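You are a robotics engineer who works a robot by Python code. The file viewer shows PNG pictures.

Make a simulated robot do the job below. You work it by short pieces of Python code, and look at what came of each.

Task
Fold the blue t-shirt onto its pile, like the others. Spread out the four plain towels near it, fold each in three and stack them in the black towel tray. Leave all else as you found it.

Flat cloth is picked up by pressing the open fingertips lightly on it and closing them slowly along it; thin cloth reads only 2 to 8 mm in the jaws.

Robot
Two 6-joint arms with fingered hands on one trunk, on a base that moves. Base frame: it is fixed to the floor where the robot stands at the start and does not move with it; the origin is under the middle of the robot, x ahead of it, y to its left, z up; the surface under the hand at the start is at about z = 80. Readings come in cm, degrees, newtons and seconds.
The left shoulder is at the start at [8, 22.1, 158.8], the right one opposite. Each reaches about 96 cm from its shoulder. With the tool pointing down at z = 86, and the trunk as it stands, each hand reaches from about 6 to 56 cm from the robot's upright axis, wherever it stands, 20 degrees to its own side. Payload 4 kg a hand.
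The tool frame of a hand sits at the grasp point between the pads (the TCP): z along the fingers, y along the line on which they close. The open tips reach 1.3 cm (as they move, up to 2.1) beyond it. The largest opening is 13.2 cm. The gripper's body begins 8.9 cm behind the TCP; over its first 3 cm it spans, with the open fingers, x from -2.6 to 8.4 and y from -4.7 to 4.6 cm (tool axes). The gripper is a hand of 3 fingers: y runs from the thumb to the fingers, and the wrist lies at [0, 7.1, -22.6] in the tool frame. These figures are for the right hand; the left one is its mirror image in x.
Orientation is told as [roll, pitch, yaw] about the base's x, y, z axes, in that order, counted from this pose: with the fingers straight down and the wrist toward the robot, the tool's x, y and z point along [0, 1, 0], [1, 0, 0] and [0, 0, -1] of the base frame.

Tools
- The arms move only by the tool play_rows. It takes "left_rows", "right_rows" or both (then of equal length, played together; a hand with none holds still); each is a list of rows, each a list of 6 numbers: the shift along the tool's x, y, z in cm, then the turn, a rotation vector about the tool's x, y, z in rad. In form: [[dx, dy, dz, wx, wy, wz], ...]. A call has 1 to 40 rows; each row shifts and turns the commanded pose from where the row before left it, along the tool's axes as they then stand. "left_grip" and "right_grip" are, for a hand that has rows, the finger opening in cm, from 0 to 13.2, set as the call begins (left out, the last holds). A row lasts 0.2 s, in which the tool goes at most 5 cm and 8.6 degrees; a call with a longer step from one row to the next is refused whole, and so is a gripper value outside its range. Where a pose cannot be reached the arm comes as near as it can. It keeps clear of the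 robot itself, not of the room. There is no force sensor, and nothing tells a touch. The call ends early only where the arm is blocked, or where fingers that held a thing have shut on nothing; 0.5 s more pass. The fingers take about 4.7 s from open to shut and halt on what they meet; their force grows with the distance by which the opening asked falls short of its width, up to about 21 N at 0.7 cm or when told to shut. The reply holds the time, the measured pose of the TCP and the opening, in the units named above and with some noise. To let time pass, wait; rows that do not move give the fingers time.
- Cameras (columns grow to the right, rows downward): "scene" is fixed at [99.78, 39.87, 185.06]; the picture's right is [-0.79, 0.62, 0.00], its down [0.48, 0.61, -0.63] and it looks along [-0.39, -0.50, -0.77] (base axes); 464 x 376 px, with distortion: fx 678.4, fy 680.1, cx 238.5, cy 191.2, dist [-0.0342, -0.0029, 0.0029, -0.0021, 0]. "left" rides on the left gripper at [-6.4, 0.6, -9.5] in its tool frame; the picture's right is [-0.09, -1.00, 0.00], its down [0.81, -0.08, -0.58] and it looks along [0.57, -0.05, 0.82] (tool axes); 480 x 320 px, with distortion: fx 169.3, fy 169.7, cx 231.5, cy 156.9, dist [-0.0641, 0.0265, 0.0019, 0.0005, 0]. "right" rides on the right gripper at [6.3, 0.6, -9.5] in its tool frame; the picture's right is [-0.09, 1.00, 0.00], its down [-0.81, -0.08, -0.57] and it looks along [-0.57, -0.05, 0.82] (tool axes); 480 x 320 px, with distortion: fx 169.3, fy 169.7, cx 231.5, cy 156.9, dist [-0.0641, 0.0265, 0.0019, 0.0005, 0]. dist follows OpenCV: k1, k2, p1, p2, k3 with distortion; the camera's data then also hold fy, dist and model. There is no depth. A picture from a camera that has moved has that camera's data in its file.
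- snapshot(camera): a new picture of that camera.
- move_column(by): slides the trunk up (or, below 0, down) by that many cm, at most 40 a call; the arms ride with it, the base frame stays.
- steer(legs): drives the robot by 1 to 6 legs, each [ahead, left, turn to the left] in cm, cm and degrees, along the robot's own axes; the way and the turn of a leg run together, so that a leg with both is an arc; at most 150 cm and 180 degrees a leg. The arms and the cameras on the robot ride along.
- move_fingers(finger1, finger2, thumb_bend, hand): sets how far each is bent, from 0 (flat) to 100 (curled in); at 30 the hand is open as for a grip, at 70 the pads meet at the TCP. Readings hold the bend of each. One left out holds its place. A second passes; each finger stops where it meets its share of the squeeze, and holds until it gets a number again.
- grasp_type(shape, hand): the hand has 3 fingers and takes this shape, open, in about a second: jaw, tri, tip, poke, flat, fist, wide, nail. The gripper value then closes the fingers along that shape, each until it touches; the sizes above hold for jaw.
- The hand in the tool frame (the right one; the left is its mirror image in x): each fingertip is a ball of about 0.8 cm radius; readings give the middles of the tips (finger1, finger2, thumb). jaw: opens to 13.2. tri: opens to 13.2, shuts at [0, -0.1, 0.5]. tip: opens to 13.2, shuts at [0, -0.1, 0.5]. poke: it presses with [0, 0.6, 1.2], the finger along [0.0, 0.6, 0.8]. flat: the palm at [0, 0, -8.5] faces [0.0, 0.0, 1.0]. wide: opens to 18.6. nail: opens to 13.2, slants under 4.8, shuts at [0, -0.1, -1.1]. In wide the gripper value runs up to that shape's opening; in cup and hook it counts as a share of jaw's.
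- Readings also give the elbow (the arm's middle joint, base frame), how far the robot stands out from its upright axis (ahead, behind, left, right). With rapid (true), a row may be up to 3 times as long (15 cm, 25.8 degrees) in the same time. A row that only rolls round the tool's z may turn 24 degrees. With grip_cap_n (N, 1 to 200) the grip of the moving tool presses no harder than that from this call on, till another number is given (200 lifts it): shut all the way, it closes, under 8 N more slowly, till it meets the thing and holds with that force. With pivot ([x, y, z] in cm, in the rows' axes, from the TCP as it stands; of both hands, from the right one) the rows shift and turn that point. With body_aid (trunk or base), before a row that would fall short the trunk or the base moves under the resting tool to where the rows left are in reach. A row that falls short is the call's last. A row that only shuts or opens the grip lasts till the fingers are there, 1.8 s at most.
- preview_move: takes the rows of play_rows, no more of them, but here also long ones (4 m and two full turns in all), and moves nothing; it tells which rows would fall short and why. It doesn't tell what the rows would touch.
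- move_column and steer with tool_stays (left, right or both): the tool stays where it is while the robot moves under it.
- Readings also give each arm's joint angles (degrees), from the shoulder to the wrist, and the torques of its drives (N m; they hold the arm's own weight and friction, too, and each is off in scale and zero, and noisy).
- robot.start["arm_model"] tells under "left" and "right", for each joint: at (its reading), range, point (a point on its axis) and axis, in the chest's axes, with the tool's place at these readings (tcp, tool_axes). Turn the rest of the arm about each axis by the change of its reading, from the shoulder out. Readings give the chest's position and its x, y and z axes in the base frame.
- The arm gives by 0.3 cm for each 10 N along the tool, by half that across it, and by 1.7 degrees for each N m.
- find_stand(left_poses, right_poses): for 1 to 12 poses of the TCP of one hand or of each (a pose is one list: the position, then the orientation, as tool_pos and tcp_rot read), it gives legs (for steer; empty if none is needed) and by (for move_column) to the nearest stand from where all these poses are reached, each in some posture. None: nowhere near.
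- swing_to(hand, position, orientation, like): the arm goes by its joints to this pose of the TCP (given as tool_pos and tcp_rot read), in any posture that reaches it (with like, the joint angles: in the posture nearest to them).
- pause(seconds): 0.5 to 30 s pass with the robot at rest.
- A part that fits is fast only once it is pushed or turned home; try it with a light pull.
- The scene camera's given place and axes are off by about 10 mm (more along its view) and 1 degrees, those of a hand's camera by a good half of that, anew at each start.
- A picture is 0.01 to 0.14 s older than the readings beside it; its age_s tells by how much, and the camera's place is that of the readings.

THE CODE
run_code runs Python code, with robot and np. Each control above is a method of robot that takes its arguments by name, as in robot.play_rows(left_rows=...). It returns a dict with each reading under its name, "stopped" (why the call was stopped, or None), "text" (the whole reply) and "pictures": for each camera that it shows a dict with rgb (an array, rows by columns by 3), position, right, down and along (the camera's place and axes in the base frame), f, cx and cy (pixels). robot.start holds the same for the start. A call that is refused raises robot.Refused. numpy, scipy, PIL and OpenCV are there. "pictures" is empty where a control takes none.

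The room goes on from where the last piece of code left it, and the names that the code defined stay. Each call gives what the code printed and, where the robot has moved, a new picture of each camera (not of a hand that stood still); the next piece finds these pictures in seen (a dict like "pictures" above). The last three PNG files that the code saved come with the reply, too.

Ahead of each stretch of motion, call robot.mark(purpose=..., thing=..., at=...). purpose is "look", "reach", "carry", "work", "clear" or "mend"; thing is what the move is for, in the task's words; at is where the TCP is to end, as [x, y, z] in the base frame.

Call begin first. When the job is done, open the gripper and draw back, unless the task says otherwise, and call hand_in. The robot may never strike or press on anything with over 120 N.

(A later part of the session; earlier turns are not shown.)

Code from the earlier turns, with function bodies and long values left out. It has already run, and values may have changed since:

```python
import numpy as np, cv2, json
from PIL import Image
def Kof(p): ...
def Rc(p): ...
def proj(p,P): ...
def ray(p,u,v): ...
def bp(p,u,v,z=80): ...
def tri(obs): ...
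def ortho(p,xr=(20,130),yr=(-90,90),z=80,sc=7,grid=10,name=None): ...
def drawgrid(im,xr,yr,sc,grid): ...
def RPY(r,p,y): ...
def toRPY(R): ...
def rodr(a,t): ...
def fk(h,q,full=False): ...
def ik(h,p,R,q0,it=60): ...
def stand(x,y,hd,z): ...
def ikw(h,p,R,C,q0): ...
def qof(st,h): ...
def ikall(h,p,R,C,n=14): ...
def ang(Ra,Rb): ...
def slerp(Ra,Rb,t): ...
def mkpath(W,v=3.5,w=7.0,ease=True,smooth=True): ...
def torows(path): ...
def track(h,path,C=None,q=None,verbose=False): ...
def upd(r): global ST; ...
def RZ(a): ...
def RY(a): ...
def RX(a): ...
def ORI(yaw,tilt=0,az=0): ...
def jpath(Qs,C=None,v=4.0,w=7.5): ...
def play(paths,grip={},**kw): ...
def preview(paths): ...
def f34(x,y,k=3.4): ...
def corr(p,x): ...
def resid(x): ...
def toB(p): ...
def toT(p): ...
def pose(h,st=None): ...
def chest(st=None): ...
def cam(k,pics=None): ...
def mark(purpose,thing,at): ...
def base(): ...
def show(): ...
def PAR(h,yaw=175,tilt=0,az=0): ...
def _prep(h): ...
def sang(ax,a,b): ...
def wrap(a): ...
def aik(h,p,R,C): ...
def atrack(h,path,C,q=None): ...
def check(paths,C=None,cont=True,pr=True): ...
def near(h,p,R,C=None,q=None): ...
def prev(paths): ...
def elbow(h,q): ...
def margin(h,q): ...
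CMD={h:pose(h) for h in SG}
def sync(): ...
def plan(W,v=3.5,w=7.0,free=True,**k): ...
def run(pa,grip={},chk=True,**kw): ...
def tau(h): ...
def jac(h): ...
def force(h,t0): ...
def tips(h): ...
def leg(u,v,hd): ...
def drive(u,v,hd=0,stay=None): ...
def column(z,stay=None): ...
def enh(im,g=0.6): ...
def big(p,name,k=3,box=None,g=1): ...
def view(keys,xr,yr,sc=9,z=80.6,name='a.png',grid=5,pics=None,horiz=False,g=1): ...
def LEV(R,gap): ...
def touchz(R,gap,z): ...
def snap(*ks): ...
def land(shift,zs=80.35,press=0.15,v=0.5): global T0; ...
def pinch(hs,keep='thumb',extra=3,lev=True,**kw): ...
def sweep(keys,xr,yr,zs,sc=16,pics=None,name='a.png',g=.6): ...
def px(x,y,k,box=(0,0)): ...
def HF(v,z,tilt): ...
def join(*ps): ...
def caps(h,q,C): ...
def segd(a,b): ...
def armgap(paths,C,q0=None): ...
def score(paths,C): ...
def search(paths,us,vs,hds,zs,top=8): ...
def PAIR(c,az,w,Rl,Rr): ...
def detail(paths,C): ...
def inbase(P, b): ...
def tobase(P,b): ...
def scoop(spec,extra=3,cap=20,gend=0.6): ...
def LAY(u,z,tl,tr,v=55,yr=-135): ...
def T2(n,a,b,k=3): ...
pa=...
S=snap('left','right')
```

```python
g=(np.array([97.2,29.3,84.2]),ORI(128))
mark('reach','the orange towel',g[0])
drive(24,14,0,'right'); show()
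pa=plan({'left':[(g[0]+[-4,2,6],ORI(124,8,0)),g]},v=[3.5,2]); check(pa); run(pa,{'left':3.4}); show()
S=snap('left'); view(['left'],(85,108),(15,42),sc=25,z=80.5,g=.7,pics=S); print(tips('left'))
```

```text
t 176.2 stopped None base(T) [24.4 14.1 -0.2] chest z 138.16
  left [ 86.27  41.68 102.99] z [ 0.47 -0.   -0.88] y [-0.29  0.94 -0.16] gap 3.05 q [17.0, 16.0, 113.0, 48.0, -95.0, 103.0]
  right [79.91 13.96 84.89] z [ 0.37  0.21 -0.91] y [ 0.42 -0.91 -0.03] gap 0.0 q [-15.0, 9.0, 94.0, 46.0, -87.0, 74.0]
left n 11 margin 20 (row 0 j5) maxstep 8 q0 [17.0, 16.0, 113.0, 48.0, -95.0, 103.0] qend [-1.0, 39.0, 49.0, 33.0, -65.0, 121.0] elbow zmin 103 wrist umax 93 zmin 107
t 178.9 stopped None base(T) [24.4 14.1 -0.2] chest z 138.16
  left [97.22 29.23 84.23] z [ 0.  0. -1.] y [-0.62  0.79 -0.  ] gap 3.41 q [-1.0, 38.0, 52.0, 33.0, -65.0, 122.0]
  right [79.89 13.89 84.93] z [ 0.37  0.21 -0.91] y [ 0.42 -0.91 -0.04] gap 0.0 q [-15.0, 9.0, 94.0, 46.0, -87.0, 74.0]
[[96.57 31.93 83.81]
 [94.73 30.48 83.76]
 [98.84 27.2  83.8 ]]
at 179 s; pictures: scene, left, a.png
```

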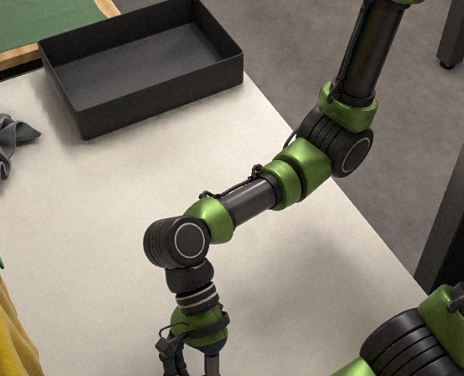

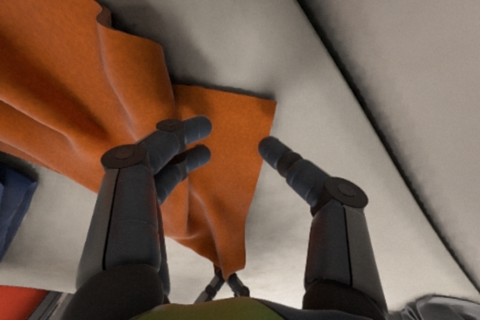

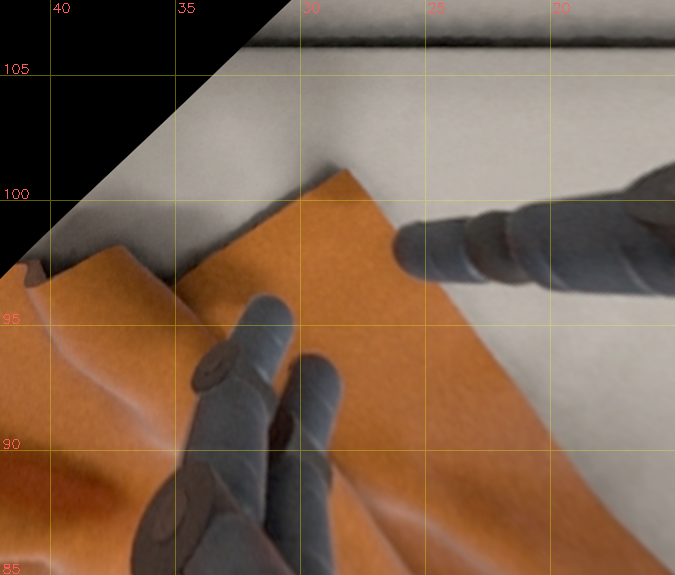

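```python
land({'left':(0.3,-0.2)},zs=80.5,press=0.25)
mark('work','the orange towel',CMD['left'][0]); pinch(['left'],'none')
```

```text
left cmd [97.52 29.03 81.52] meas [97.59 29.03 81.66] F [-0.5 -0.1  2.4] tips z [81.24 81.2  81.23]
left gap 0.0 bend [70.0, 69.0, 70.0] pos [97.62 29.01 81.72] F [ 0.9 -1.2  1.7]
at 185 s; pictures: scene, left
```

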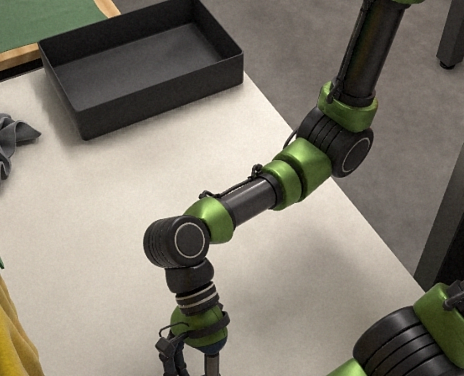

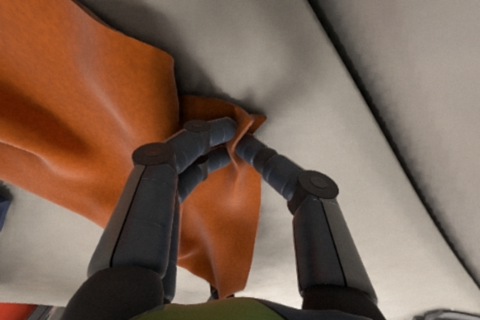

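```python
wT=24.3
P1=PAIR([87,17,92],-38,wT,ORI(135,8,0),ORI(-58,32,20)); P2=PAIR([85,10,112],-8,wT,ORI(150,25,0),ORI(-45,55,0))
pa=plan(join(P1,P2),v=[2.2,3.2],free=False); check(pa); print(armgap(pa,chest()))
WS=(8,-20,0); CW=stand(*WS,138.2)
def TW(u,z,tl,tr,yl=152,yr=-45,v=-20,w=None): return PAIR([u,v,z],0,w or wT,ORI(yl,tl,0),ORI(yr,tr,0))
detail(join(TW(90,131,40,65),TW(70,112,30,58),TW(52,95,15,48),TW(40,83,5,40,140),TW(55,95,0,50),TW(68,84,-15,25)),CW)
```

```text
left n 15 margin 9 (row 15 j6) maxstep 8 q0 [-1.0, 41.0, 41.0, 35.0, -59.0, 117.0] qend [-15.0, 22.0, 122.0, 6.0, -81.0, 163.0] elbow zmin 104 wrist umax 93 zmin 104
right n 15 margin -2 (row 15 j5) maxstep 4 q0 [-15.0, 9.0, 93.0, 46.0, -87.0, 74.0] qend [-2.0, 15.0, 131.0, 30.0, -117.0, 54.0] elbow zmin 101 wrist umax 75 zmin 105
13.359055649165938
   left [ -7.  53.  92.  12. -68. 155.] [100.  71.  55. 152.  47.  17.]
   left [-10.  16. 126.   8. -76. 160.] [ 97.  68.  21. 156.  39.  12.]
   left [-15. -16. 136.   6. -67. 165.] [ 92.  14.  11. 158.  48.   7.]
   left [-18. -33. 130.  15. -56. 153.] [ 89.  24.  17. 149.  59.  19.]
   left [-12.  -1. 126.  11. -87. 167.] [ 95.  36.  21. 153.  28.   5.]
   left [ -7.  22.  78.  15. -77. 161.] [100.  79.  60. 149.  38.  11.]
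   right [  -5.   54.   90.   25. -106.   49.] [102.  70.  57. 139.   9. 123.]
   right [  -7.   16.  127.   25. -110.   54.] [100.  68.  20. 139.   5. 118.]
   right [-12. -20. 137.  23. -94.  52.] [ 95.  14.  10. 141.  21. 120.]
   right [-20. -38. 130.  23. -75.  52.] [ 87.  28.  17. 141.  40. 120.]
   right [-11. -16. 133.  23. -93.  50.] [ 96.  12.  14. 141.  22. 122.]
   right [  -6.   14.   88.   28. -103.   51.] [101.  65.  59. 136.  12. 121.]
  gap 13.23998600091452
at 185 s; pictures: none, as the robot has not moved
```

```python
P1=PAIR([87,17,92],-38,wT,ORI(135,8,0),ORI(-58,36,20)); P2=PAIR([85,10,112],-8,wT,ORI(148,25,0),ORI(-45,63,0))
pa=plan(join(P1,P2),v=[2.2,3.2],free=False); check(pa)
mark('carry','the orange towel',P2['left'][0]); run(pa); show()
```

```text
left n 15 margin 11 (row 15 j6) maxstep 8 q0 [-1.0, 41.0, 41.0, 35.0, -59.0, 117.0] qend [-14.0, 22.0, 122.0, 7.0, -81.0, 161.0] elbow zmin 105 wrist umax 93 zmin 104
right n 15 margin 7 (row 15 j5) maxstep 4 q0 [-15.0, 9.0, 93.0, 46.0, -87.0, 74.0] qend [-2.0, 9.0, 133.0, 28.0, -108.0, 48.0] elbow zmin 101 wrist umax 75 zmin 105
t 189.7 stopped None base(T) [24.4 14.1 -0.2] chest z 138.16
  left [ 86.71  22.   112.03] z [ 0.42  0.   -0.91] y [-0.77  0.53 -0.35] gap 0.0 q [-14.0, 22.0, 122.0, 7.0, -82.0, 161.0]
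  right [ 83.27  -2.1  111.98] z [ 0.89  0.   -0.45] y [ 0.32 -0.71  0.63] gap 0.0 q [-2.0, 9.0, 134.0, 28.0, -108.0, 48.0]
at 190 s; pictures: scene, right, left
```

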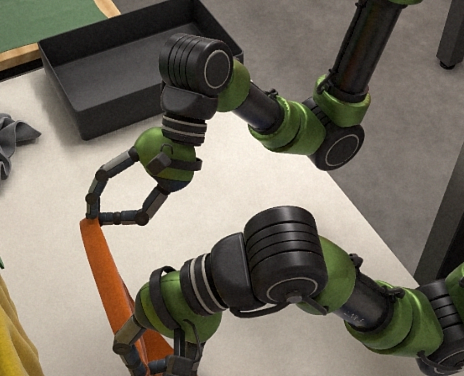

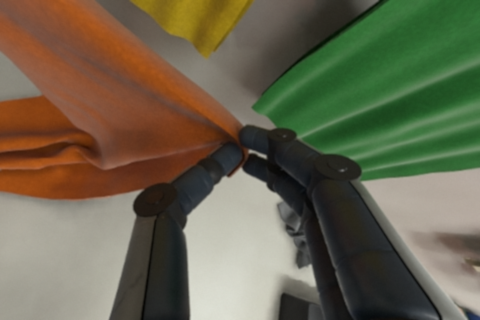

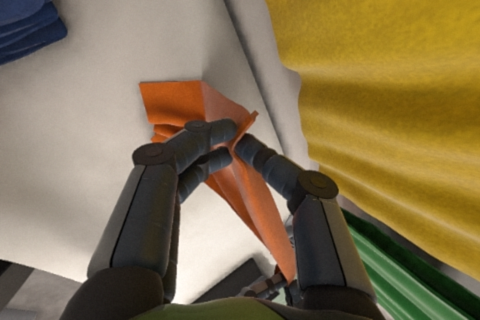

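```python
HIST={'o_lift':dict(seen)}
mark('carry','the orange towel',[90,-8,131])
drive(*WS); show()
pa=plan(join(TW(80,124,35,65,150),TW(90,132,40,65)),v=[3,2.5]); check(pa); run(pa); show()
```

```text
t 192.5 stopped None base(T) [  7.9 -19.6  -0.2] chest z 138.16
  left [ 70.47 -11.56 111.93] z [ 0.42  0.   -0.91] y [-0.77  0.53 -0.35] gap 0.0 q [-14.0, 22.0, 122.0, 7.0, -82.0, 161.0]
  right [ 67.05 -35.67 111.93] z [ 0.89  0.   -0.45] y [ 0.32 -0.71  0.63] gap 0.0 q [-2.0, 9.0, 134.0, 28.0, -108.0, 48.0]
left n 14 margin 11 (row 0 j6) maxstep 4 q0 [-14.0, 22.0, 121.0, 7.0, -82.0, 161.0] qend [-7.0, 54.0, 91.0, 11.0, -69.0, 155.0] elbow zmin 105 wrist umax 71 zmin 130
right n 14 margin 4 (row 6 j5) maxstep 5 q0 [-2.0, 9.0, 133.0, 28.0, -107.0, 48.0] qend [-5.0, 56.0, 89.0, 26.0, -107.0, 50.0] elbow zmin 102 wrist umax 72 zmin 127
t 196.1 stopped None base(T) [  7.9 -19.6  -0.2] chest z 138.16
  left [ 89.85  -8.06 132.16] z [ 0.64 -0.   -0.76] y [-0.67  0.47 -0.57] gap 0.0 q [-7.0, 54.0, 92.0, 12.0, -70.0, 155.0]
  right [ 89.85 -32.33 132.12] z [ 0.91 -0.   -0.42] y [ 0.3  -0.71  0.64] gap 0.0 q [-5.0, 56.0, 90.0, 25.0, -108.0, 50.0]
at 196 s; pictures: scene, right, left
```

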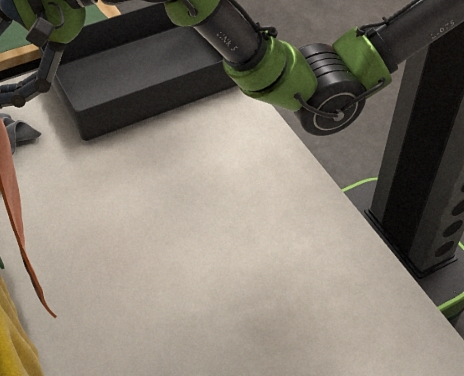

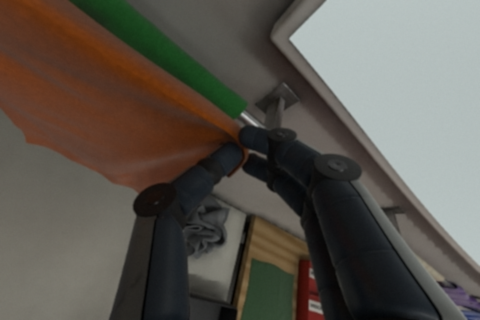

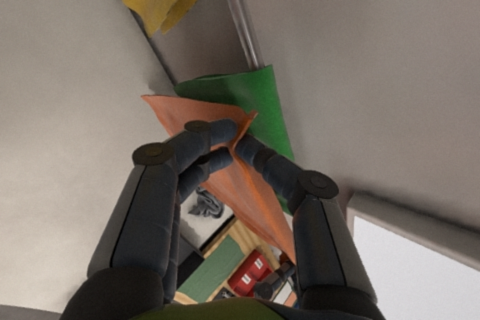

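```python
HIST['o_hang']=dict(seen)
X,res=tri([(cam('scene'),55.5,317),(cam('left'),141,96)]); print(X.round(1),res)
big(seen['left'],'c.png',4,(100,0,340,260),g=.7)
```

```text
[93.6 -4.2 88.5] [array([-0.6,  0.1]), array([-0.4,  0.1])]
at 196 s; pictures: c.png
```

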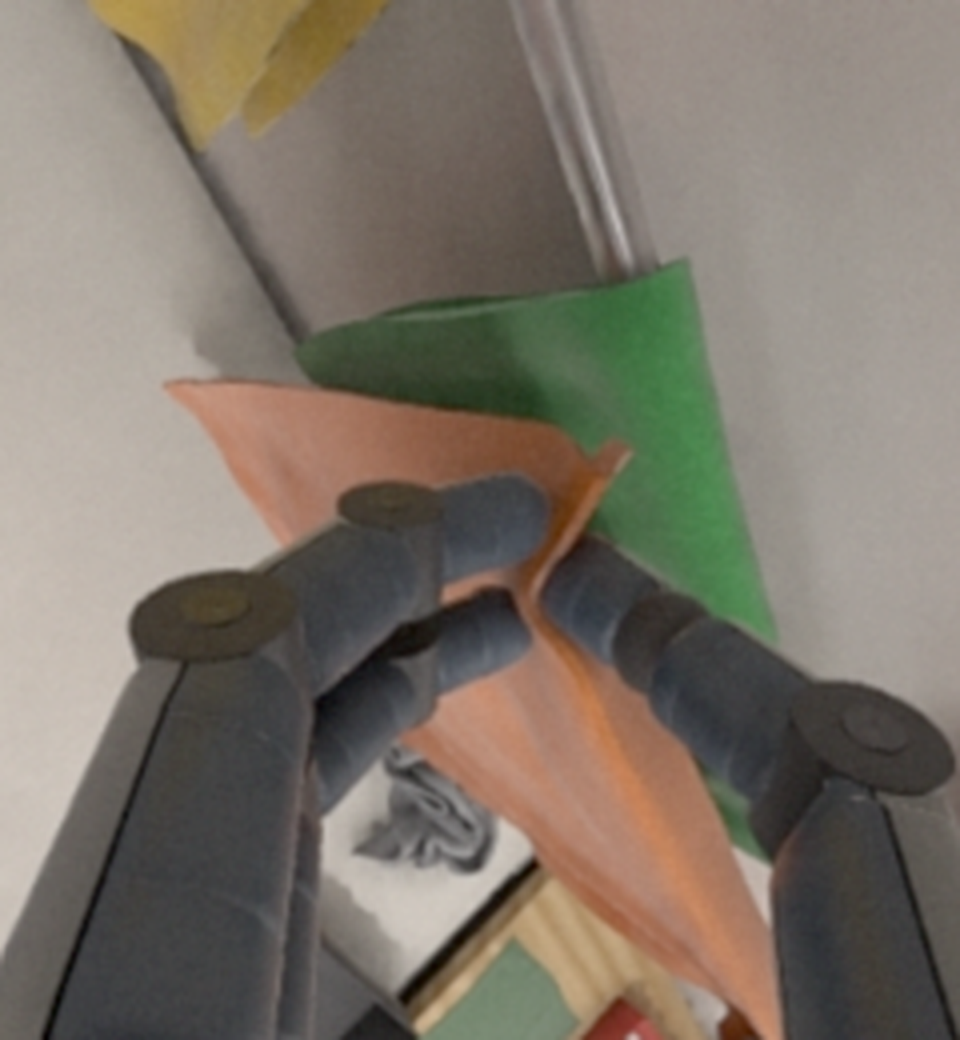

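```python
Lp=join(TW(87.5,125,40,65),TW(81,119.5,36,62),TW(64,104,25,56),TW(50,91,14,48,146),TW(43,83.4,8,42,142))
pa=plan(Lp,v=[3,3,3.2,3,2]); check(pa)
mark('work','the orange towel',Lp['left'][-1][0]); run(pa); show()
S=snap(); view(['scene'],(33,97),(-48,5),sc=14,z=80.5,pics=S)
```

```text
left n 27 margin 11 (row 14 j6) maxstep 4 q0 [-7.0, 54.0, 91.0, 12.0, -69.0, 155.0] qend [-17.0, -29.0, 128.0, 14.0, -54.0, 154.0] elbow zmin 100 wrist umax 71 zmin 105
right n 27 margin 7 (row 8 j5) maxstep 5 q0 [-5.0, 56.0, 89.0, 25.0, -107.0, 50.0] qend [-17.0, -34.0, 128.0, 23.0, -76.0, 49.0] elbow zmin 100 wrist umax 72 zmin 104
t 203.2 stopped None base(T) [  7.9 -19.6  -0.2] chest z 138.16
  left [43.06 -8.17 83.39] z [ 0.14 -0.   -0.99] y [-0.78  0.61 -0.11] gap 0.0 q [-18.0, -29.0, 128.0, 13.0, -54.0, 155.0]
  right [ 43.13 -32.05  83.34] z [ 0.67  0.   -0.74] y [ 0.53 -0.71  0.47] gap 0.0 q [-17.0, -34.0, 128.0, 23.0, -76.0, 50.0]
at 203 s; pictures: scene, right, left, a.png
```

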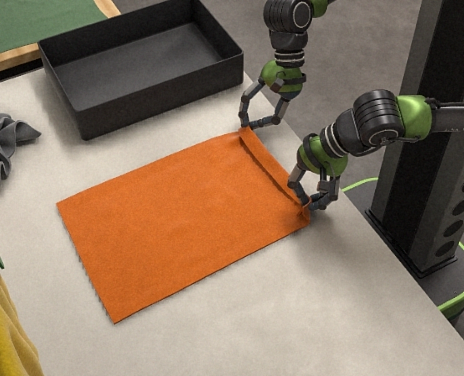

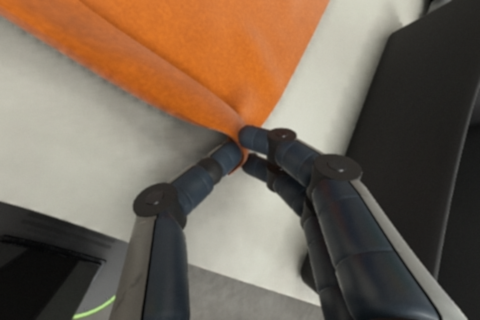

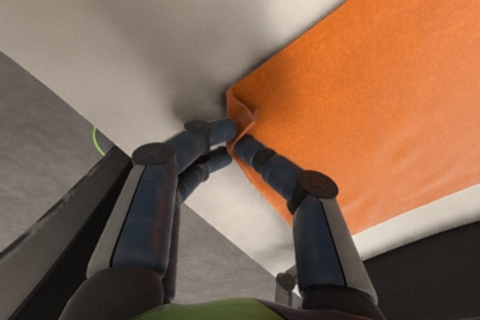

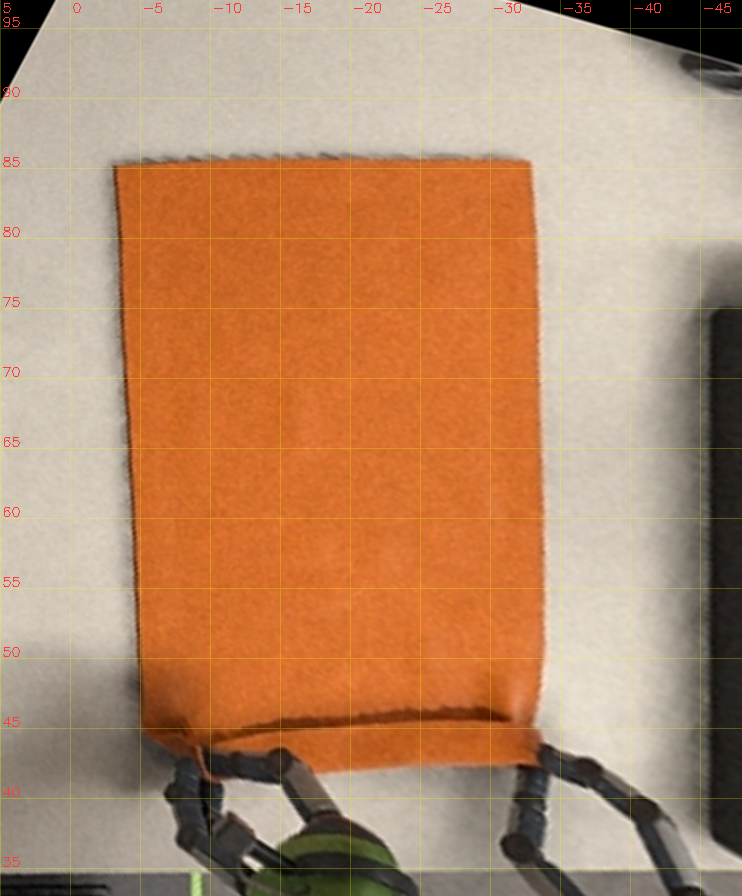

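```python
Rp=join(TW(42.7,83.8,8,38,142),TW(41.5,83.2,4,24,142,-48),TW(39.3,82.35,0,10,142,-52),TW(35.8,82.3,0,6,142,-55),TW(38,88,6,12,142,-70),TW(58,96,10,15,150,-120,-18.3))
pa=plan(Rp,v=[0.4,1,1.5,1.8,2.5,3.8],w=6.5,free=False); check(pa)
mark('clear','the orange towel',Rp['left'][-1][0]); run(pa,{'left':2.8,'right':2.8}); show()
S=snap(); view(['scene'],(33,97),(-48,5),sc=14,z=80.5,pics=S)
```

```text
left n 20 margin 6 (row 14 j3) maxstep 5 q0 [-17.0, -29.0, 127.0, 15.0, -54.0, 153.0] qend [-8.0, -2.0, 127.0, 13.0, -78.0, 159.0] elbow zmin 101 wrist umax 48 zmin 105
right n 20 margin 5 (row 7 j5) maxstep 7 q0 [-17.0, -33.0, 128.0, 23.0, -77.0, 49.0] qend [-9.0, -1.0, 125.0, 28.0, -83.0, 132.0] elbow zmin 101 wrist umax 49 zmin 104
t 207.9 stopped None base(T) [  7.9 -19.6  -0.2] chest z 138.16
  left [58.08 -6.34 96.  ] z [ 0.17  0.   -0.98] y [-0.85  0.5  -0.15] gap 2.76 q [-9.0, -2.0, 127.0, 12.0, -78.0, 160.0]
  right [ 58.13 -30.39  95.92] z [ 0.26  0.01 -0.97] y [-0.48 -0.87 -0.13] gap 2.88 q [-9.0, -1.0, 126.0, 28.0, -83.0, 132.0]
at 208 s; pictures: scene, right, left, a.png
```

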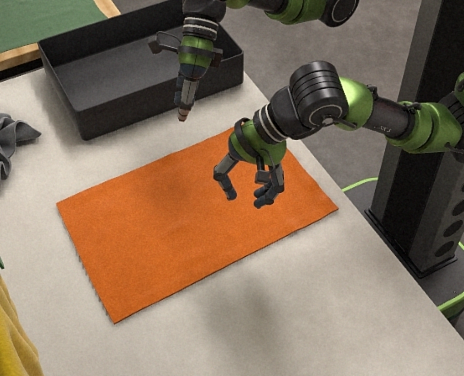

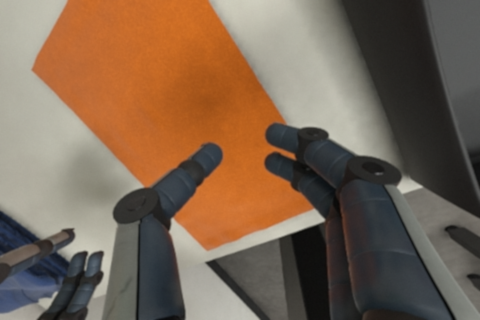

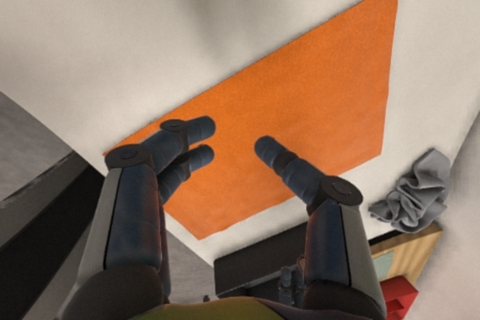

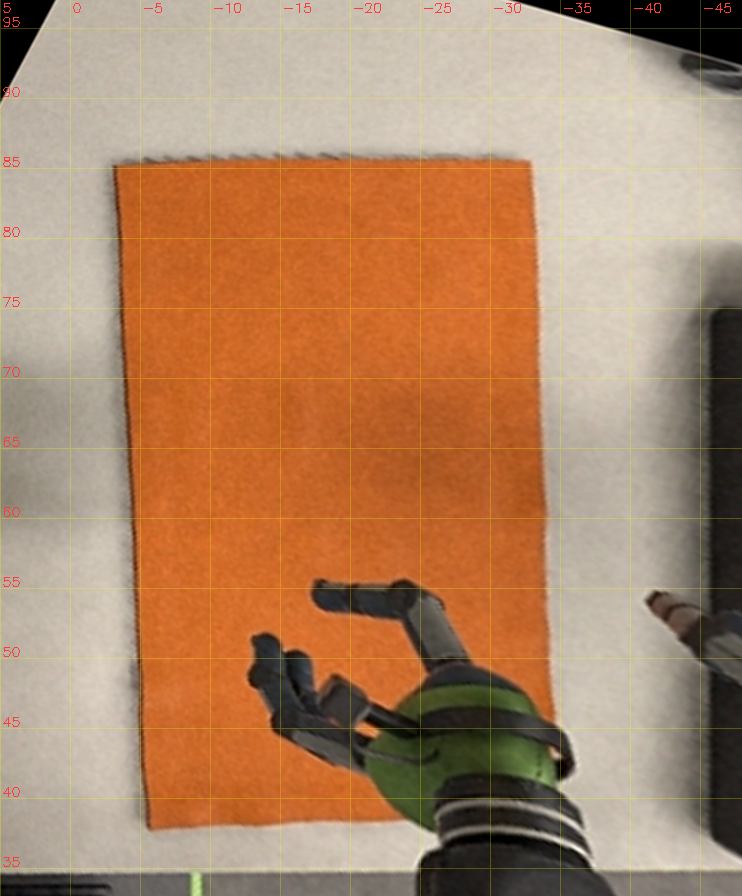

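```python
def TF(c,th):
    def f(a,z,tilt,yaw=157,b=12.2,yawr=None,db=0):
        R=RZ(th); o=np.array([c[0],c[1],0.])
        return {'left':(o+R@[a,b+db,z],ORI(yaw,tilt,th)),'right':(o+R@[a,-b+db,z],ORI(-(yawr or yaw),tilt,th))}
    return f
def far_fold(f,a0,ae,ze=83.6):
    m=(a0+ae)/2; r=(a0-ae)/2
    return join(f(a0-0.2*r,81.8+0.38*r,5),f(m,81.8+0.78*r,20,153),f(ae+0.35*r,ze+0.42*r,32,150),f(ae,ze,42,148))
def far_brush(f,ae,ze=83.6,zb=82.75):
    return join(f(ae-0.3,ze+0.5,34,148),f(ae-1.5,ze,17,148),f(ae-3.6,zb,3,148),f(ae-7.5,zb-0.05,0,148),f(ae-11,zb+3.5,0,146))
def near_fold(f,a0,ae,ze=84.3):
    m=(a0+ae)/2; r=(ae-a0)/2
    return join(f(a0+0.2*r,81.8+0.38*r,-3,146),f(m,81.8+0.8*r,-14,152),f(ae-0.35*r,ze+0.42*r,-26,157),f(ae,ze,-36,159))
def near_brush(f,ae,ze=84.3,zb=83.6):
    return join(f(ae+0.3,ze+0.5,-29,159),f(ae+1.5,ze,-14,159),f(ae+3.6,zb,-2,159),f(ae+7.5,zb,0,159),f(ae+7,zb+5,3,157))
def cat(*Ws): return {h:sum([W[h] for W in Ws],[]) for h in Ws[0]}
f=TF((61.8,-19.2),2.5)
full=cat(join(f(21.2,84,0),f(21.2,81.7,0)),far_fold(f,20.2,-0.4),far_brush(f,-0.4),join(f(-21.2,84,0,144),f(-21.2,81.7,0,144)),near_fold(f,-20.2,3.5),near_brush(f,3.5))
detail(full,chest())
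```

```text
left [ -5.  39.  49.  15. -50. 157.] [102.  85.  31. 149.  65.  15.]
   left [ -5.  40.  43.  16. -46. 155.] [102.  84.  25. 148.  69.  17.]
   left [ -6.  29.  69.  13. -54. 159.] [101.  89.  51. 151.  61.  13.]
   left [ -8.   8. 101.  12. -52. 155.] [ 99.  52.  46. 152.  63.  17.]
   left [-11.  -9. 111.  14. -34. 147.] [ 96.  20.  36. 150.  81.  25.]
   left [-13. -18. 106.  29. -12. 127.] [ 94.  14.  41. 135. 103.  45.]
   left [-12. -16. 109.  18. -25. 141.] [ 95.  13.  38. 146.  90.  31.]
   left [-10.  -9. 110.  15. -48. 150.] [ 97.  19.  37. 149.  67.  22.]
   left [ -9.  -4. 108.  15. -64. 155.] [ 98.  29.  39. 149.  51.  17.]
   left [-10.  -8. 113.  15. -67. 157.] [ 97.  21.  34. 149.  48.  15.]
   left [-11. -13. 122.  15. -73. 158.] [ 96.  13.  25. 149.  42.  14.]
   left [-17. -29. 130.  13. -64. 160.] [ 90.  22.  17. 151.  51.  12.]
   left [-17. -29. 126.  14. -60. 159.] [ 90.  22.  21. 150.  55.  13.]
   left [-14. -21. 129.  14. -74. 161.] [ 93.  16.  18. 150.  41.  11.]
   left [ -9.   3. 117.  14. -95. 168.] [ 98.  43.  30. 150.  20.   4.]
   left [ -7.  19.  91.  14. -96. 171.] [100.  74.  56. 150.  19.   1.]
   left [ -6.  32.  61.  14. -89. 170.] [101.  92.  43. 150.  26.   2.]
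   left [ -6.  27.  71.  13. -87. 170.] [101.  87.  53. 151.  28.   2.]
   left [ -7.  19.  83.  11. -77. 168.] [100.  73.  64. 153.  38.   4.]
   left [ -8.  15.  87.  10. -65. 166.] [ 99.  65.  60. 154.  50.   6.]
   left [ -7.  19.  80.  10. -61. 164.] [100.  74.  62. 154.  54.   8.]
   left [ -7.  18.  90.  11. -67. 163.] [100.  71.  57. 153.  48.   9.]
   right [ -8.  43.  42.  13. -46. 159.] [ 99.  81.  24. 151.  69.  13.]
   right [ -8.  45.  34.  15. -41. 157.] [ 99.  79.  16. 149.  74.  15.]
   right [ -9.  31.  64.  11. -52. 162.] [ 98.  93.  46. 153.  63.  10.]
   right [-10.  10.  98.  12. -50. 157.] [ 97.  56.  49. 152.  65.  15.]
   right [-12.  -7. 108.  16. -33. 148.] [ 95.  24.  39. 148.  82.  24.]
   right [-13. -16. 104.  41. -13. 119.] [ 94.  12.  43. 123. 102.  53.]
   right [-13. -14. 107.  22. -25. 139.] [ 94.  11.  40. 142.  90.  33.]
   right [-11.  -7. 108.  16. -48. 151.] [ 96.  23.  39. 148.  67.  21.]
   right [-11.  -3. 106.  15. -64. 156.] [ 96.  32.  41. 149.  51.  16.]
   right [-11.  -7. 111.  14. -67. 158.] [ 96.  25.  36. 150.  48.  14.]
   right [-12. -11. 121.  15. -73. 158.] [ 95.  17.  26. 149.  42.  14.]
   right [-16. -27. 129.  15. -65. 158.] [ 91.  19.  18. 149.  50.  14.]
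   right [-16. -27. 125.  15. -61. 157.] [ 91.  19.  22. 149.  54.  15.]
   right [-14. -19. 128.  14. -74. 161.] [ 93.  14.  19. 150.  41.  11.]
   right [-11.   5. 115.  13. -94. 169.] [ 96.  46.  32. 151.  21.   3.]
   right [ -9.  22.  88.  12. -96. 172.] [ 98.  77.  59. 152.  19.   0.]
   right [ -9.  35.  56.  11. -87. 171.] [ 98.  89.  38. 153.  28.   1.]
   right [ -9.  30.  66.  11. -86. 171.] [ 98.  91.  48. 153.  29.   1.]
   right [-10.  22.  80.   9. -76. 170.] [ 97.  77.  62. 155.  39.   2.]
   right [-10.  17.  84.   8. -64. 168.] [ 97.  69.  63. 156.  51.   4.]
   right [-10.  22.  77.   9. -59. 167.] [ 97.  78.  59. 155.  56.   5.]
   right [-10.  20.  87.   9. -65. 165.] [ 97.  75.  60. 155.  50.   7.]
  gap 14.150667807276179
at 208 s; pictures: none, as the robot has not moved
```

```python
def near_fold(f,a0,ae,ze=84.3):
    m=(a0+ae)/2; r=(ae-a0)/2
    return join(f(a0+0.2*r,81.8+0.38*r,-3,146),f(m,81.8+0.8*r,-14,150),f(ae-0.35*r,ze+0.42*r,-26,153),f(ae,ze,-36,155))
def near_brush(f,ae,ze=84.3,zb=83.6):
    return join(f(ae+0.3,ze+0.5,-29,155),f(ae+1.5,ze,-14,155),f(ae+3.6,zb,-2,156),f(ae+7.5,zb,0,156),f(ae+7,zb+5,3,155))
def tipview(S,z=80.5,name='a.png',r=9,sc=34):
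    ims=[]
    for h in ['left','right']:
        if h not in S: continue
        p=pose(h)[0]; xr=(p[0]-r,p[0]+r); yr=(p[1]-r,p[1]+r)
        im=enh(ortho(cam(h,S),xr=xr,yr=yr,sc=sc,z=z,grid=2),.75)
        for t in tips(h): cv2.circle(im,(int((yr[1]-t[1])*sc),int((xr[1]-t[0])*sc)),int(.8*sc),(0,255,255),2)
        ims.append(im[:2*r*sc,:2*r*sc])
    Image.fromarray(np.hstack(ims)).save(name)
pa=plan(join(f(19,88,3),f(21.2,83.6,0)),v=[3.8,2]); check(pa)
mark('reach','the orange towel',pa['left'][-1][0]); run(pa); show()
S=snap('left','right'); tipview(S)
```

```text
left n 11 margin 12 (row 0 j6) maxstep 9 q0 [-9.0, -2.0, 127.0, 12.0, -78.0, 160.0] qend [-5.0, 39.0, 48.0, 15.0, -50.0, 156.0] elbow zmin 101 wrist umax 76 zmin 106
right n 11 margin 10 (row 8 j6) maxstep 9 q0 [-9.0, -1.0, 125.0, 29.0, -83.0, 132.0] qend [-8.0, 43.0, 40.0, 13.0, -46.0, 159.0] elbow zmin 101 wrist umax 77 zmin 106
t 211.3 stopped None base(T) [  7.9 -19.6  -0.2] chest z 138.16
  left [82.48 -6.09 83.55] z [-0.   -0.01 -1.  ] y [-0.92  0.39 -0.  ] gap 2.76 q [-5.0, 38.0, 51.0, 15.0, -51.0, 157.0]
  right [ 83.58 -30.45  83.7 ] z [ 0. -0. -1.] y [-0.92 -0.39 -0.  ] gap 2.88 q [-8.0, 42.0, 44.0, 13.0, -47.0, 160.0]
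at 211 s; pictures: scene, right, left, a.png
```

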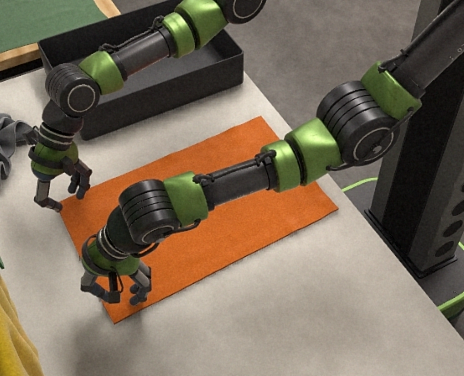

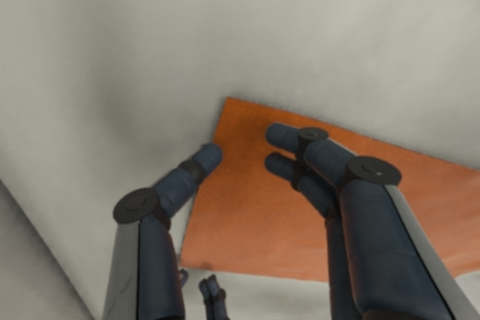

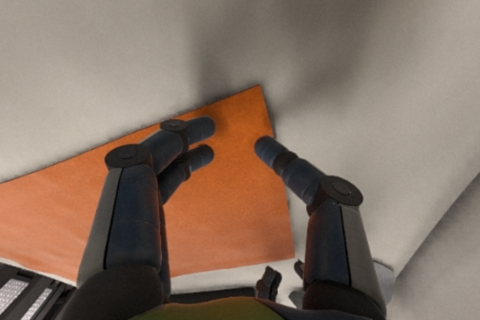

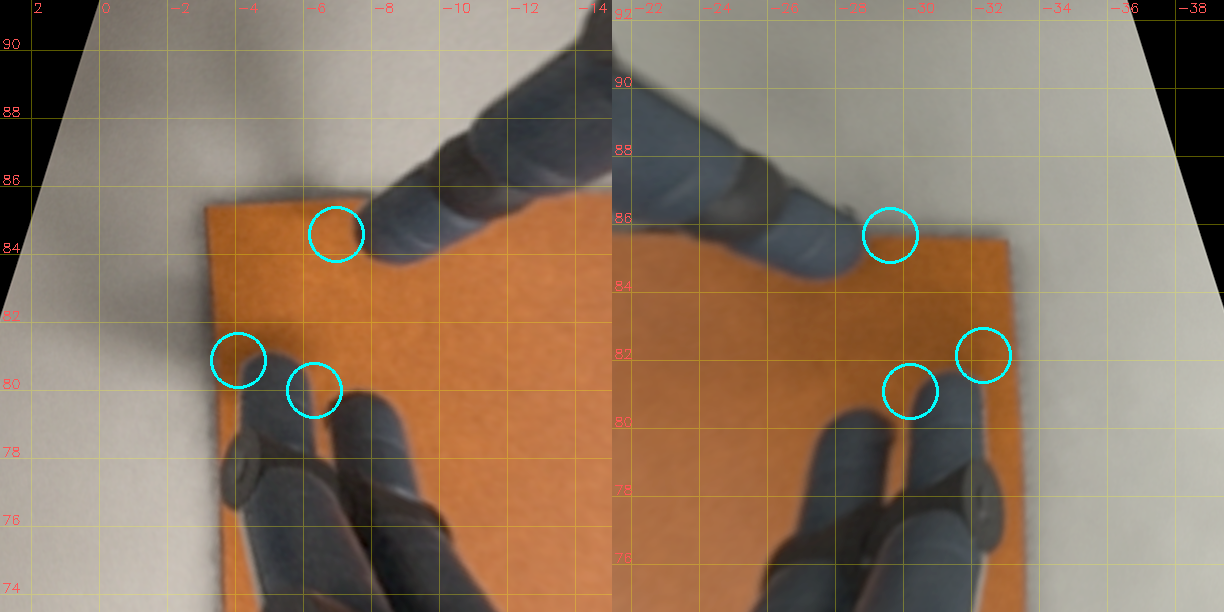

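```python
def TF(c,th,te=None):
    te=th if te is None else te
    ea=RZ(th)@[1,0,0]; eb=RZ(te)@[0,1,0]; o=np.array([c[0],c[1],0.])
    def f(a,z,tilt,yaw=157,b=12.2,yawr=None,db=0):
        return {'left':(o+a*ea+(b+db)*eb+[0,0,z],ORI(yaw,tilt,th)),'right':(o+a*ea+(-b+db)*eb+[0,0,z],ORI(-(yawr or yaw),tilt,th))}
    return f
f=TF((61.9,-19.2),2.6,0.7)
land({'left':(0.65,0),'right':(-0.35,0)},zs=80.5,press=0.25)
mark('work','the orange towel',CMD['left'][0]); pinch(['left','right'],'fingers')
FF=far_fold(f,20.2,-0.4)
run(plan({h:FF[h][:1] for h in FF},v=1.5,free=False)); show()
```

```text
left cmd [83.13 -6.09 81.59] meas [83.07 -6.09 81.72] F [-1.9 -0.8  2.2] tips z [81.22 81.18 81.26]
right cmd [ 83.23 -30.45  81.61] meas [ 83.16 -30.47  81.72] F [-2.   0.5  3.3] tips z [81.16 81.22 81.35]
left gap 0.0 bend [73.0, 71.0, 70.0] pos [81.96 -5.68 81.8 ] F [-0.6 -1.5  4.2]
right gap 0.0 bend [75.0, 71.0, 70.0] pos [ 82.04 -30.87  81.77] F [-1.   1.9  4. ]
t 217.2 stopped None base(T) [  7.9 -19.6  -0.2] chest z 138.16
  left [79.78 -6.21 85.75] z [ 0.08  0.   -1.  ] y [-0.92  0.39 -0.08] gap 0.0 q [-6.0, 28.0, 70.0, 13.0, -55.0, 159.0]
  right [ 80.06 -30.59  85.71] z [ 0.09  0.   -1.  ] y [-0.92 -0.39 -0.08] gap 0.0 q [-9.0, 30.0, 67.0, 11.0, -53.0, 162.0]
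at 217 s; pictures: scene, right, left
```

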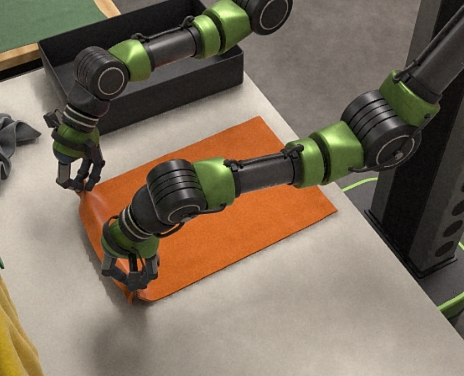

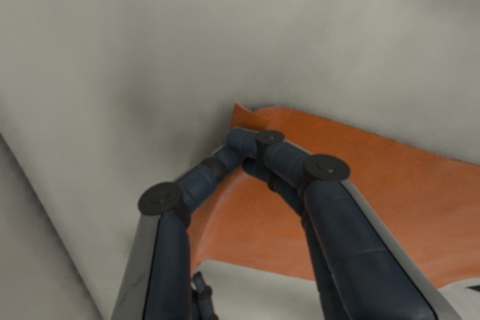

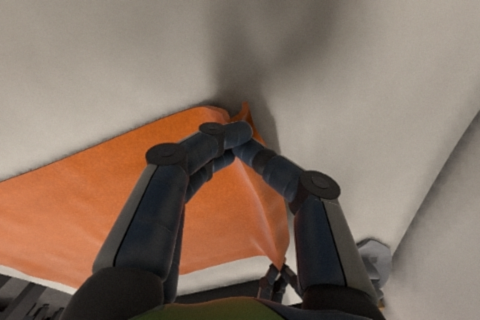

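```python
def corners(S,col,keys=('scene',),z=80.5,xr=(30,100),yr=(-50,10)):
    pass
mark('work','the orange towel',FF['left'][-1][0])
run(plan({h:FF[h][1:] for h in FF},v=[2.2,2.2,1.8],w=5,free=False)); show()
S=snap('scene'); view(['scene'],(33,80),(-45,2),sc=16,z=80.6,pics=S)
```

```text
t 220.7 stopped None base(T) [  7.9 -19.6  -0.2] chest z 138.16
  left [61.24 -6.99 83.65] z [ 0.67  0.03 -0.74] y [-0.64  0.54 -0.55] gap 0.0 q [-13.0, -17.0, 106.0, 29.0, -13.0, 127.0]
  right [ 61.6  -31.49  83.63] z [ 0.67  0.02 -0.74] y [-0.63 -0.52 -0.58] gap 0.0 q [-14.0, -16.0, 105.0, 38.0, -12.0, 122.0]
at 221 s; pictures: scene, right, left, a.png
```

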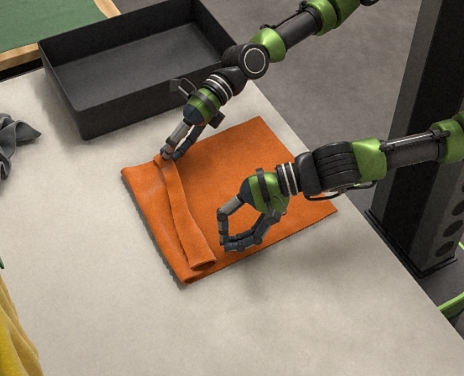

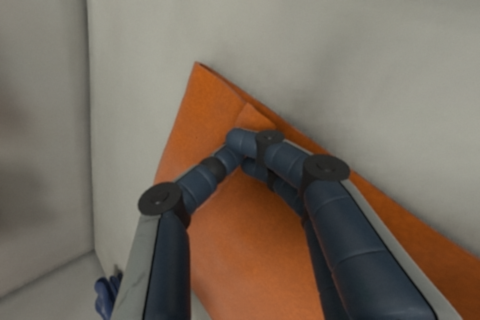

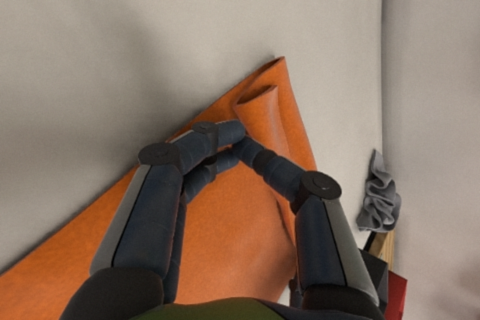

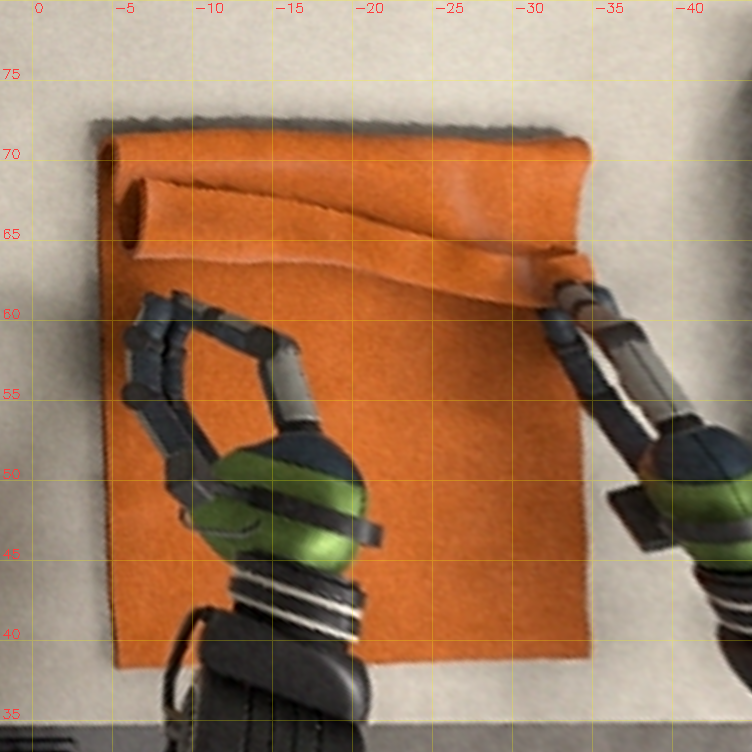

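```python
pR=CMD['right']; FB=far_brush(f,-0.4)
OL=lambda t:ORI(148,t,0)
Wl=[((63,-8,87.5),OL(25)),((71,-8.6,86.5),OL(3)),((72.2,-8.7,83.3),OL(0)),((69,-8.7,83.0),OL(0))]
pa=plan({'left':Wl},v=[2.5,3,1.8,1.3]); check(pa)
mark('mend','the orange towel',[51,-9,86]); run(pa,{'left':2.8})
Wl=[((66.5,-8.7,82.9),OL(0)),((63.5,-8.8,82.75),OL(0)),((59,-8.9,82.7),OL(0)),((53.5,-9,82.65),OL(0)),((50,-8,86.3),ORI(146))]
pa=plan({'left':Wl,'right':FB['right']},v=[1.0,1.2,1.5,1.8,2.5],w=5.5,free=False); check(pa); run(pa,{'right':2.8})
pa=plan(join(f(-19,88,0,144))); run(pa,{'left':4.0,'right':4.0}); show()
S=snap('scene'); view(['scene'],(33,80),(-45,2),sc=16,z=80.8,pics=S)
```

```text
left n 12 margin 12 (row 2 j2) maxstep 12 q0 [-13.0, -17.0, 105.0, 28.0, -13.0, 128.0] qend [-8.0, 15.0, 85.0, 17.0, -64.0, 154.0] elbow zmin 101 wrist umax 66 zmin 97
left n 16 margin 12 (row 13 j6) maxstep 4 q0 [-8.0, 15.0, 85.0, 17.0, -64.0, 154.0] qend [-12.0, -12.0, 122.0, 14.0, -73.0, 159.0] elbow zmin 100 wrist umax 63 zmin 105
right n 16 margin 12 (row 3 j2) maxstep 8 q0 [-13.0, -16.0, 104.0, 41.0, -13.0, 119.0] qend [-12.0, -11.0, 121.0, 15.0, -73.0, 158.0] elbow zmin 100 wrist umax 51 zmin 96
t 229.3 stopped None base(T) [  7.9 -19.6  -0.2] chest z 138.16
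  left [42.74 -7.78 88.02] z [-0.  0. -1.] y [-0.81  0.59  0.  ] gap 3.96 q [-15.0, -23.0, 134.0, 14.0, -73.0, 159.0]
  right [ 43.12 -32.27  88.  ] z [ 0.   -0.01 -1.  ] y [-0.81 -0.59  0.  ] gap 3.91 q [-15.0, -23.0, 133.0, 14.0, -73.0, 159.0]
at 229 s; pictures: scene, right, left, a.png
```

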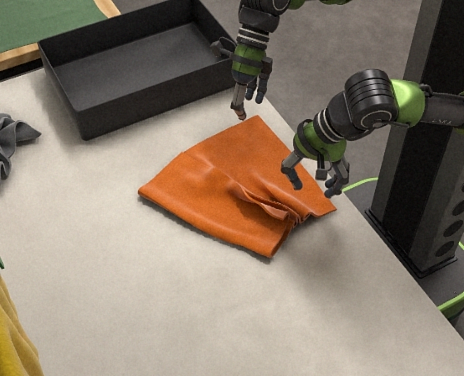

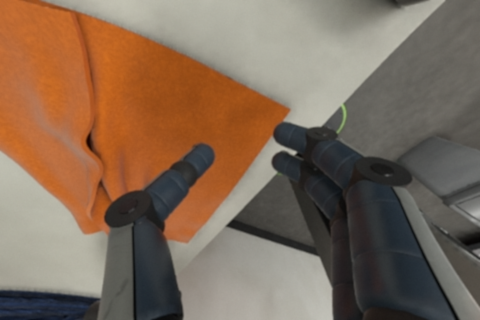

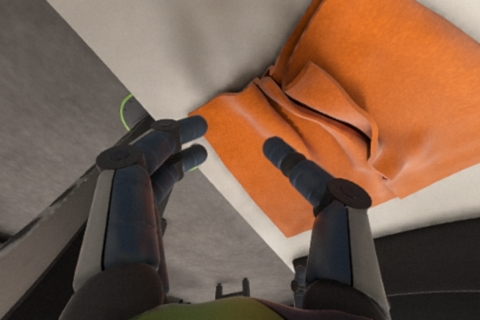

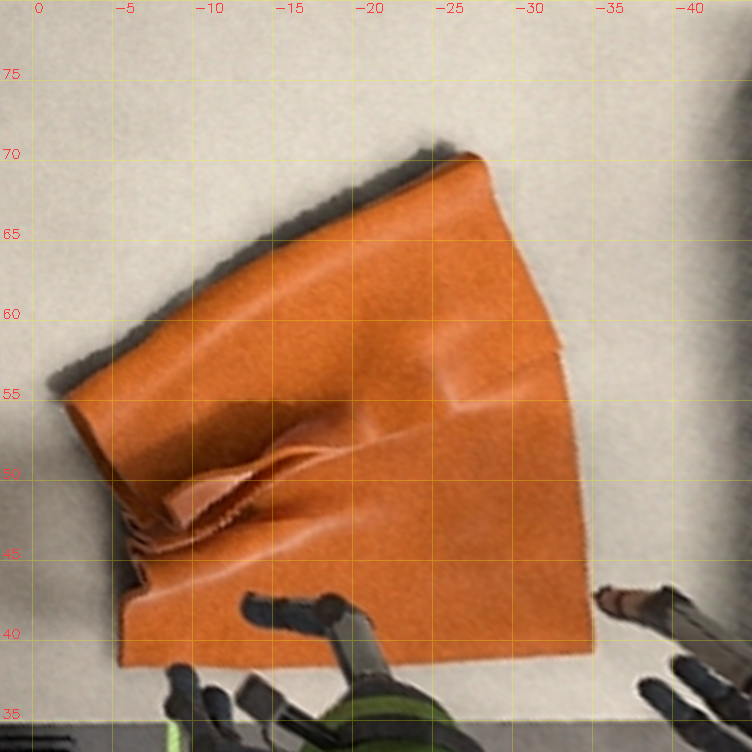

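```python
g={'left':(np.array([41.2,-8.6,83.4]),ORI(146)),'right':(np.array([41.8,-31.7,83.4]),ORI(-146))}
mark('mend','the orange towel',g['left'][0]); run(plan({h:[g[h]] for h in g},v=1.8))
S=snap('left','right'); tipview(S)
land({'left':(0,0),'right':(0,0)},zs=80.5,press=0.25)
```

```text
left cmd [41.19 -8.69 81.57] meas [41.19 -8.67 81.71] F [-2.7  2.   6.3] tips z [81.2  81.16 81.36]
right cmd [ 41.73 -31.63  81.54] meas [ 41.75 -31.65  81.73] F [-2.6 -1.2  5.5] tips z [81.24 81.3  81.3 ]
at 232 s; pictures: scene, right, left, a.png
```

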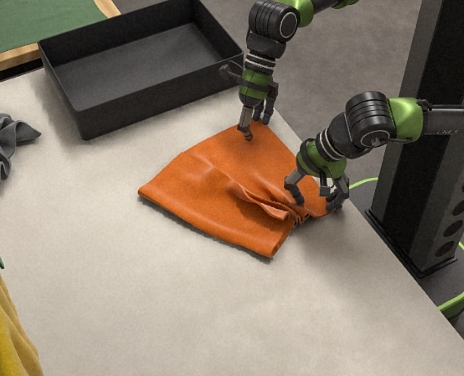

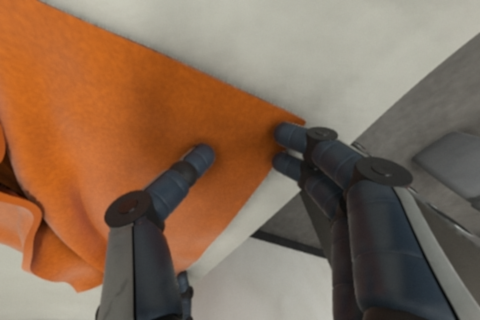

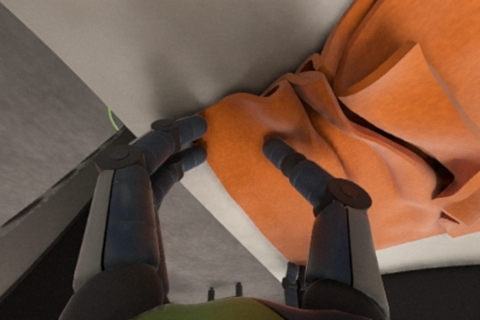

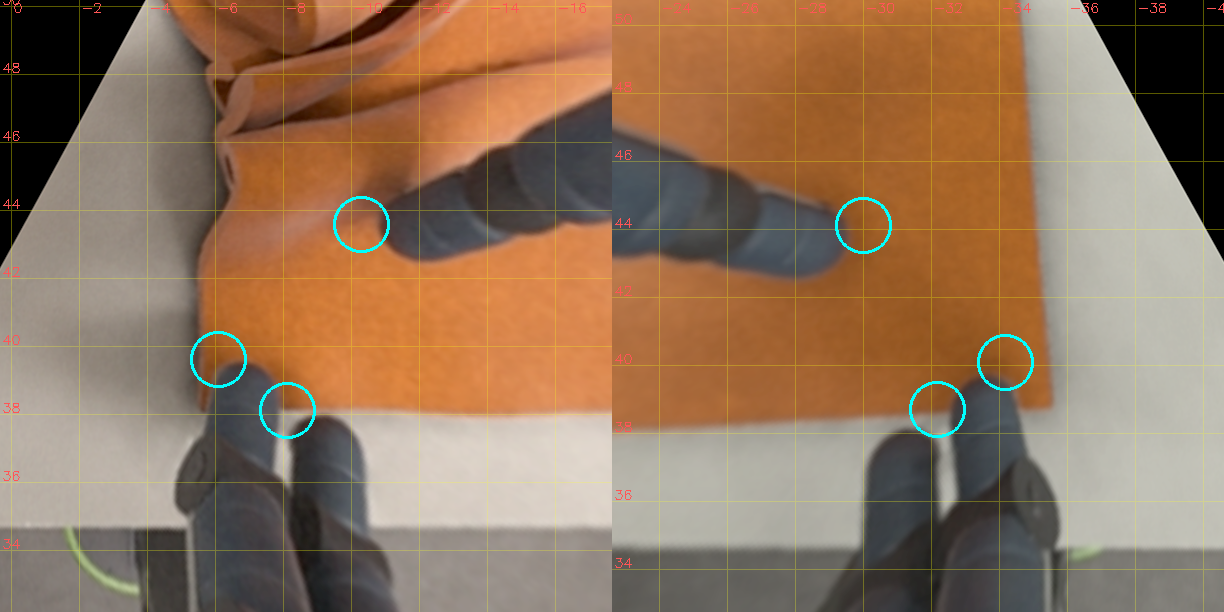

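```python
mark('mend','the orange towel',[46,-8.5,88]); pinch(['left','right'],'none')
wT=23.4
def TP(u,z,tilt,yaw=150,v=-20,w=None): return PAIR([u,v,z],0,w or wT,ORI(yaw,tilt,0),ORI(-yaw,tilt,0))
run(plan(join(TP(46,89,8,146)),v=1.8,free=False)); show()
```

```text
left gap 0.02 bend [72.0, 72.0, 67.0] pos [41.16 -8.7  81.73] F [-0.6 -0.3  4.1]
right gap 0.0 bend [71.0, 72.0, 69.0] pos [ 41.78 -31.62  81.77] F [-1.   2.   3.2]
t 239.1 stopped None base(T) [  7.9 -19.6  -0.2] chest z 138.16
  left [45.97 -8.25 89.  ] z [ 0.14  0.   -0.99] y [-0.82  0.56 -0.11] gap 0.02 q [-17.0, -23.0, 134.0, 10.0, -65.0, 161.0]
  right [ 46.02 -31.78  88.99] z [ 0.13  0.   -0.99] y [-0.82 -0.56 -0.11] gap 0.0 q [-16.0, -23.0, 133.0, 11.0, -65.0, 160.0]
at 239 s; pictures: scene, right, left
```

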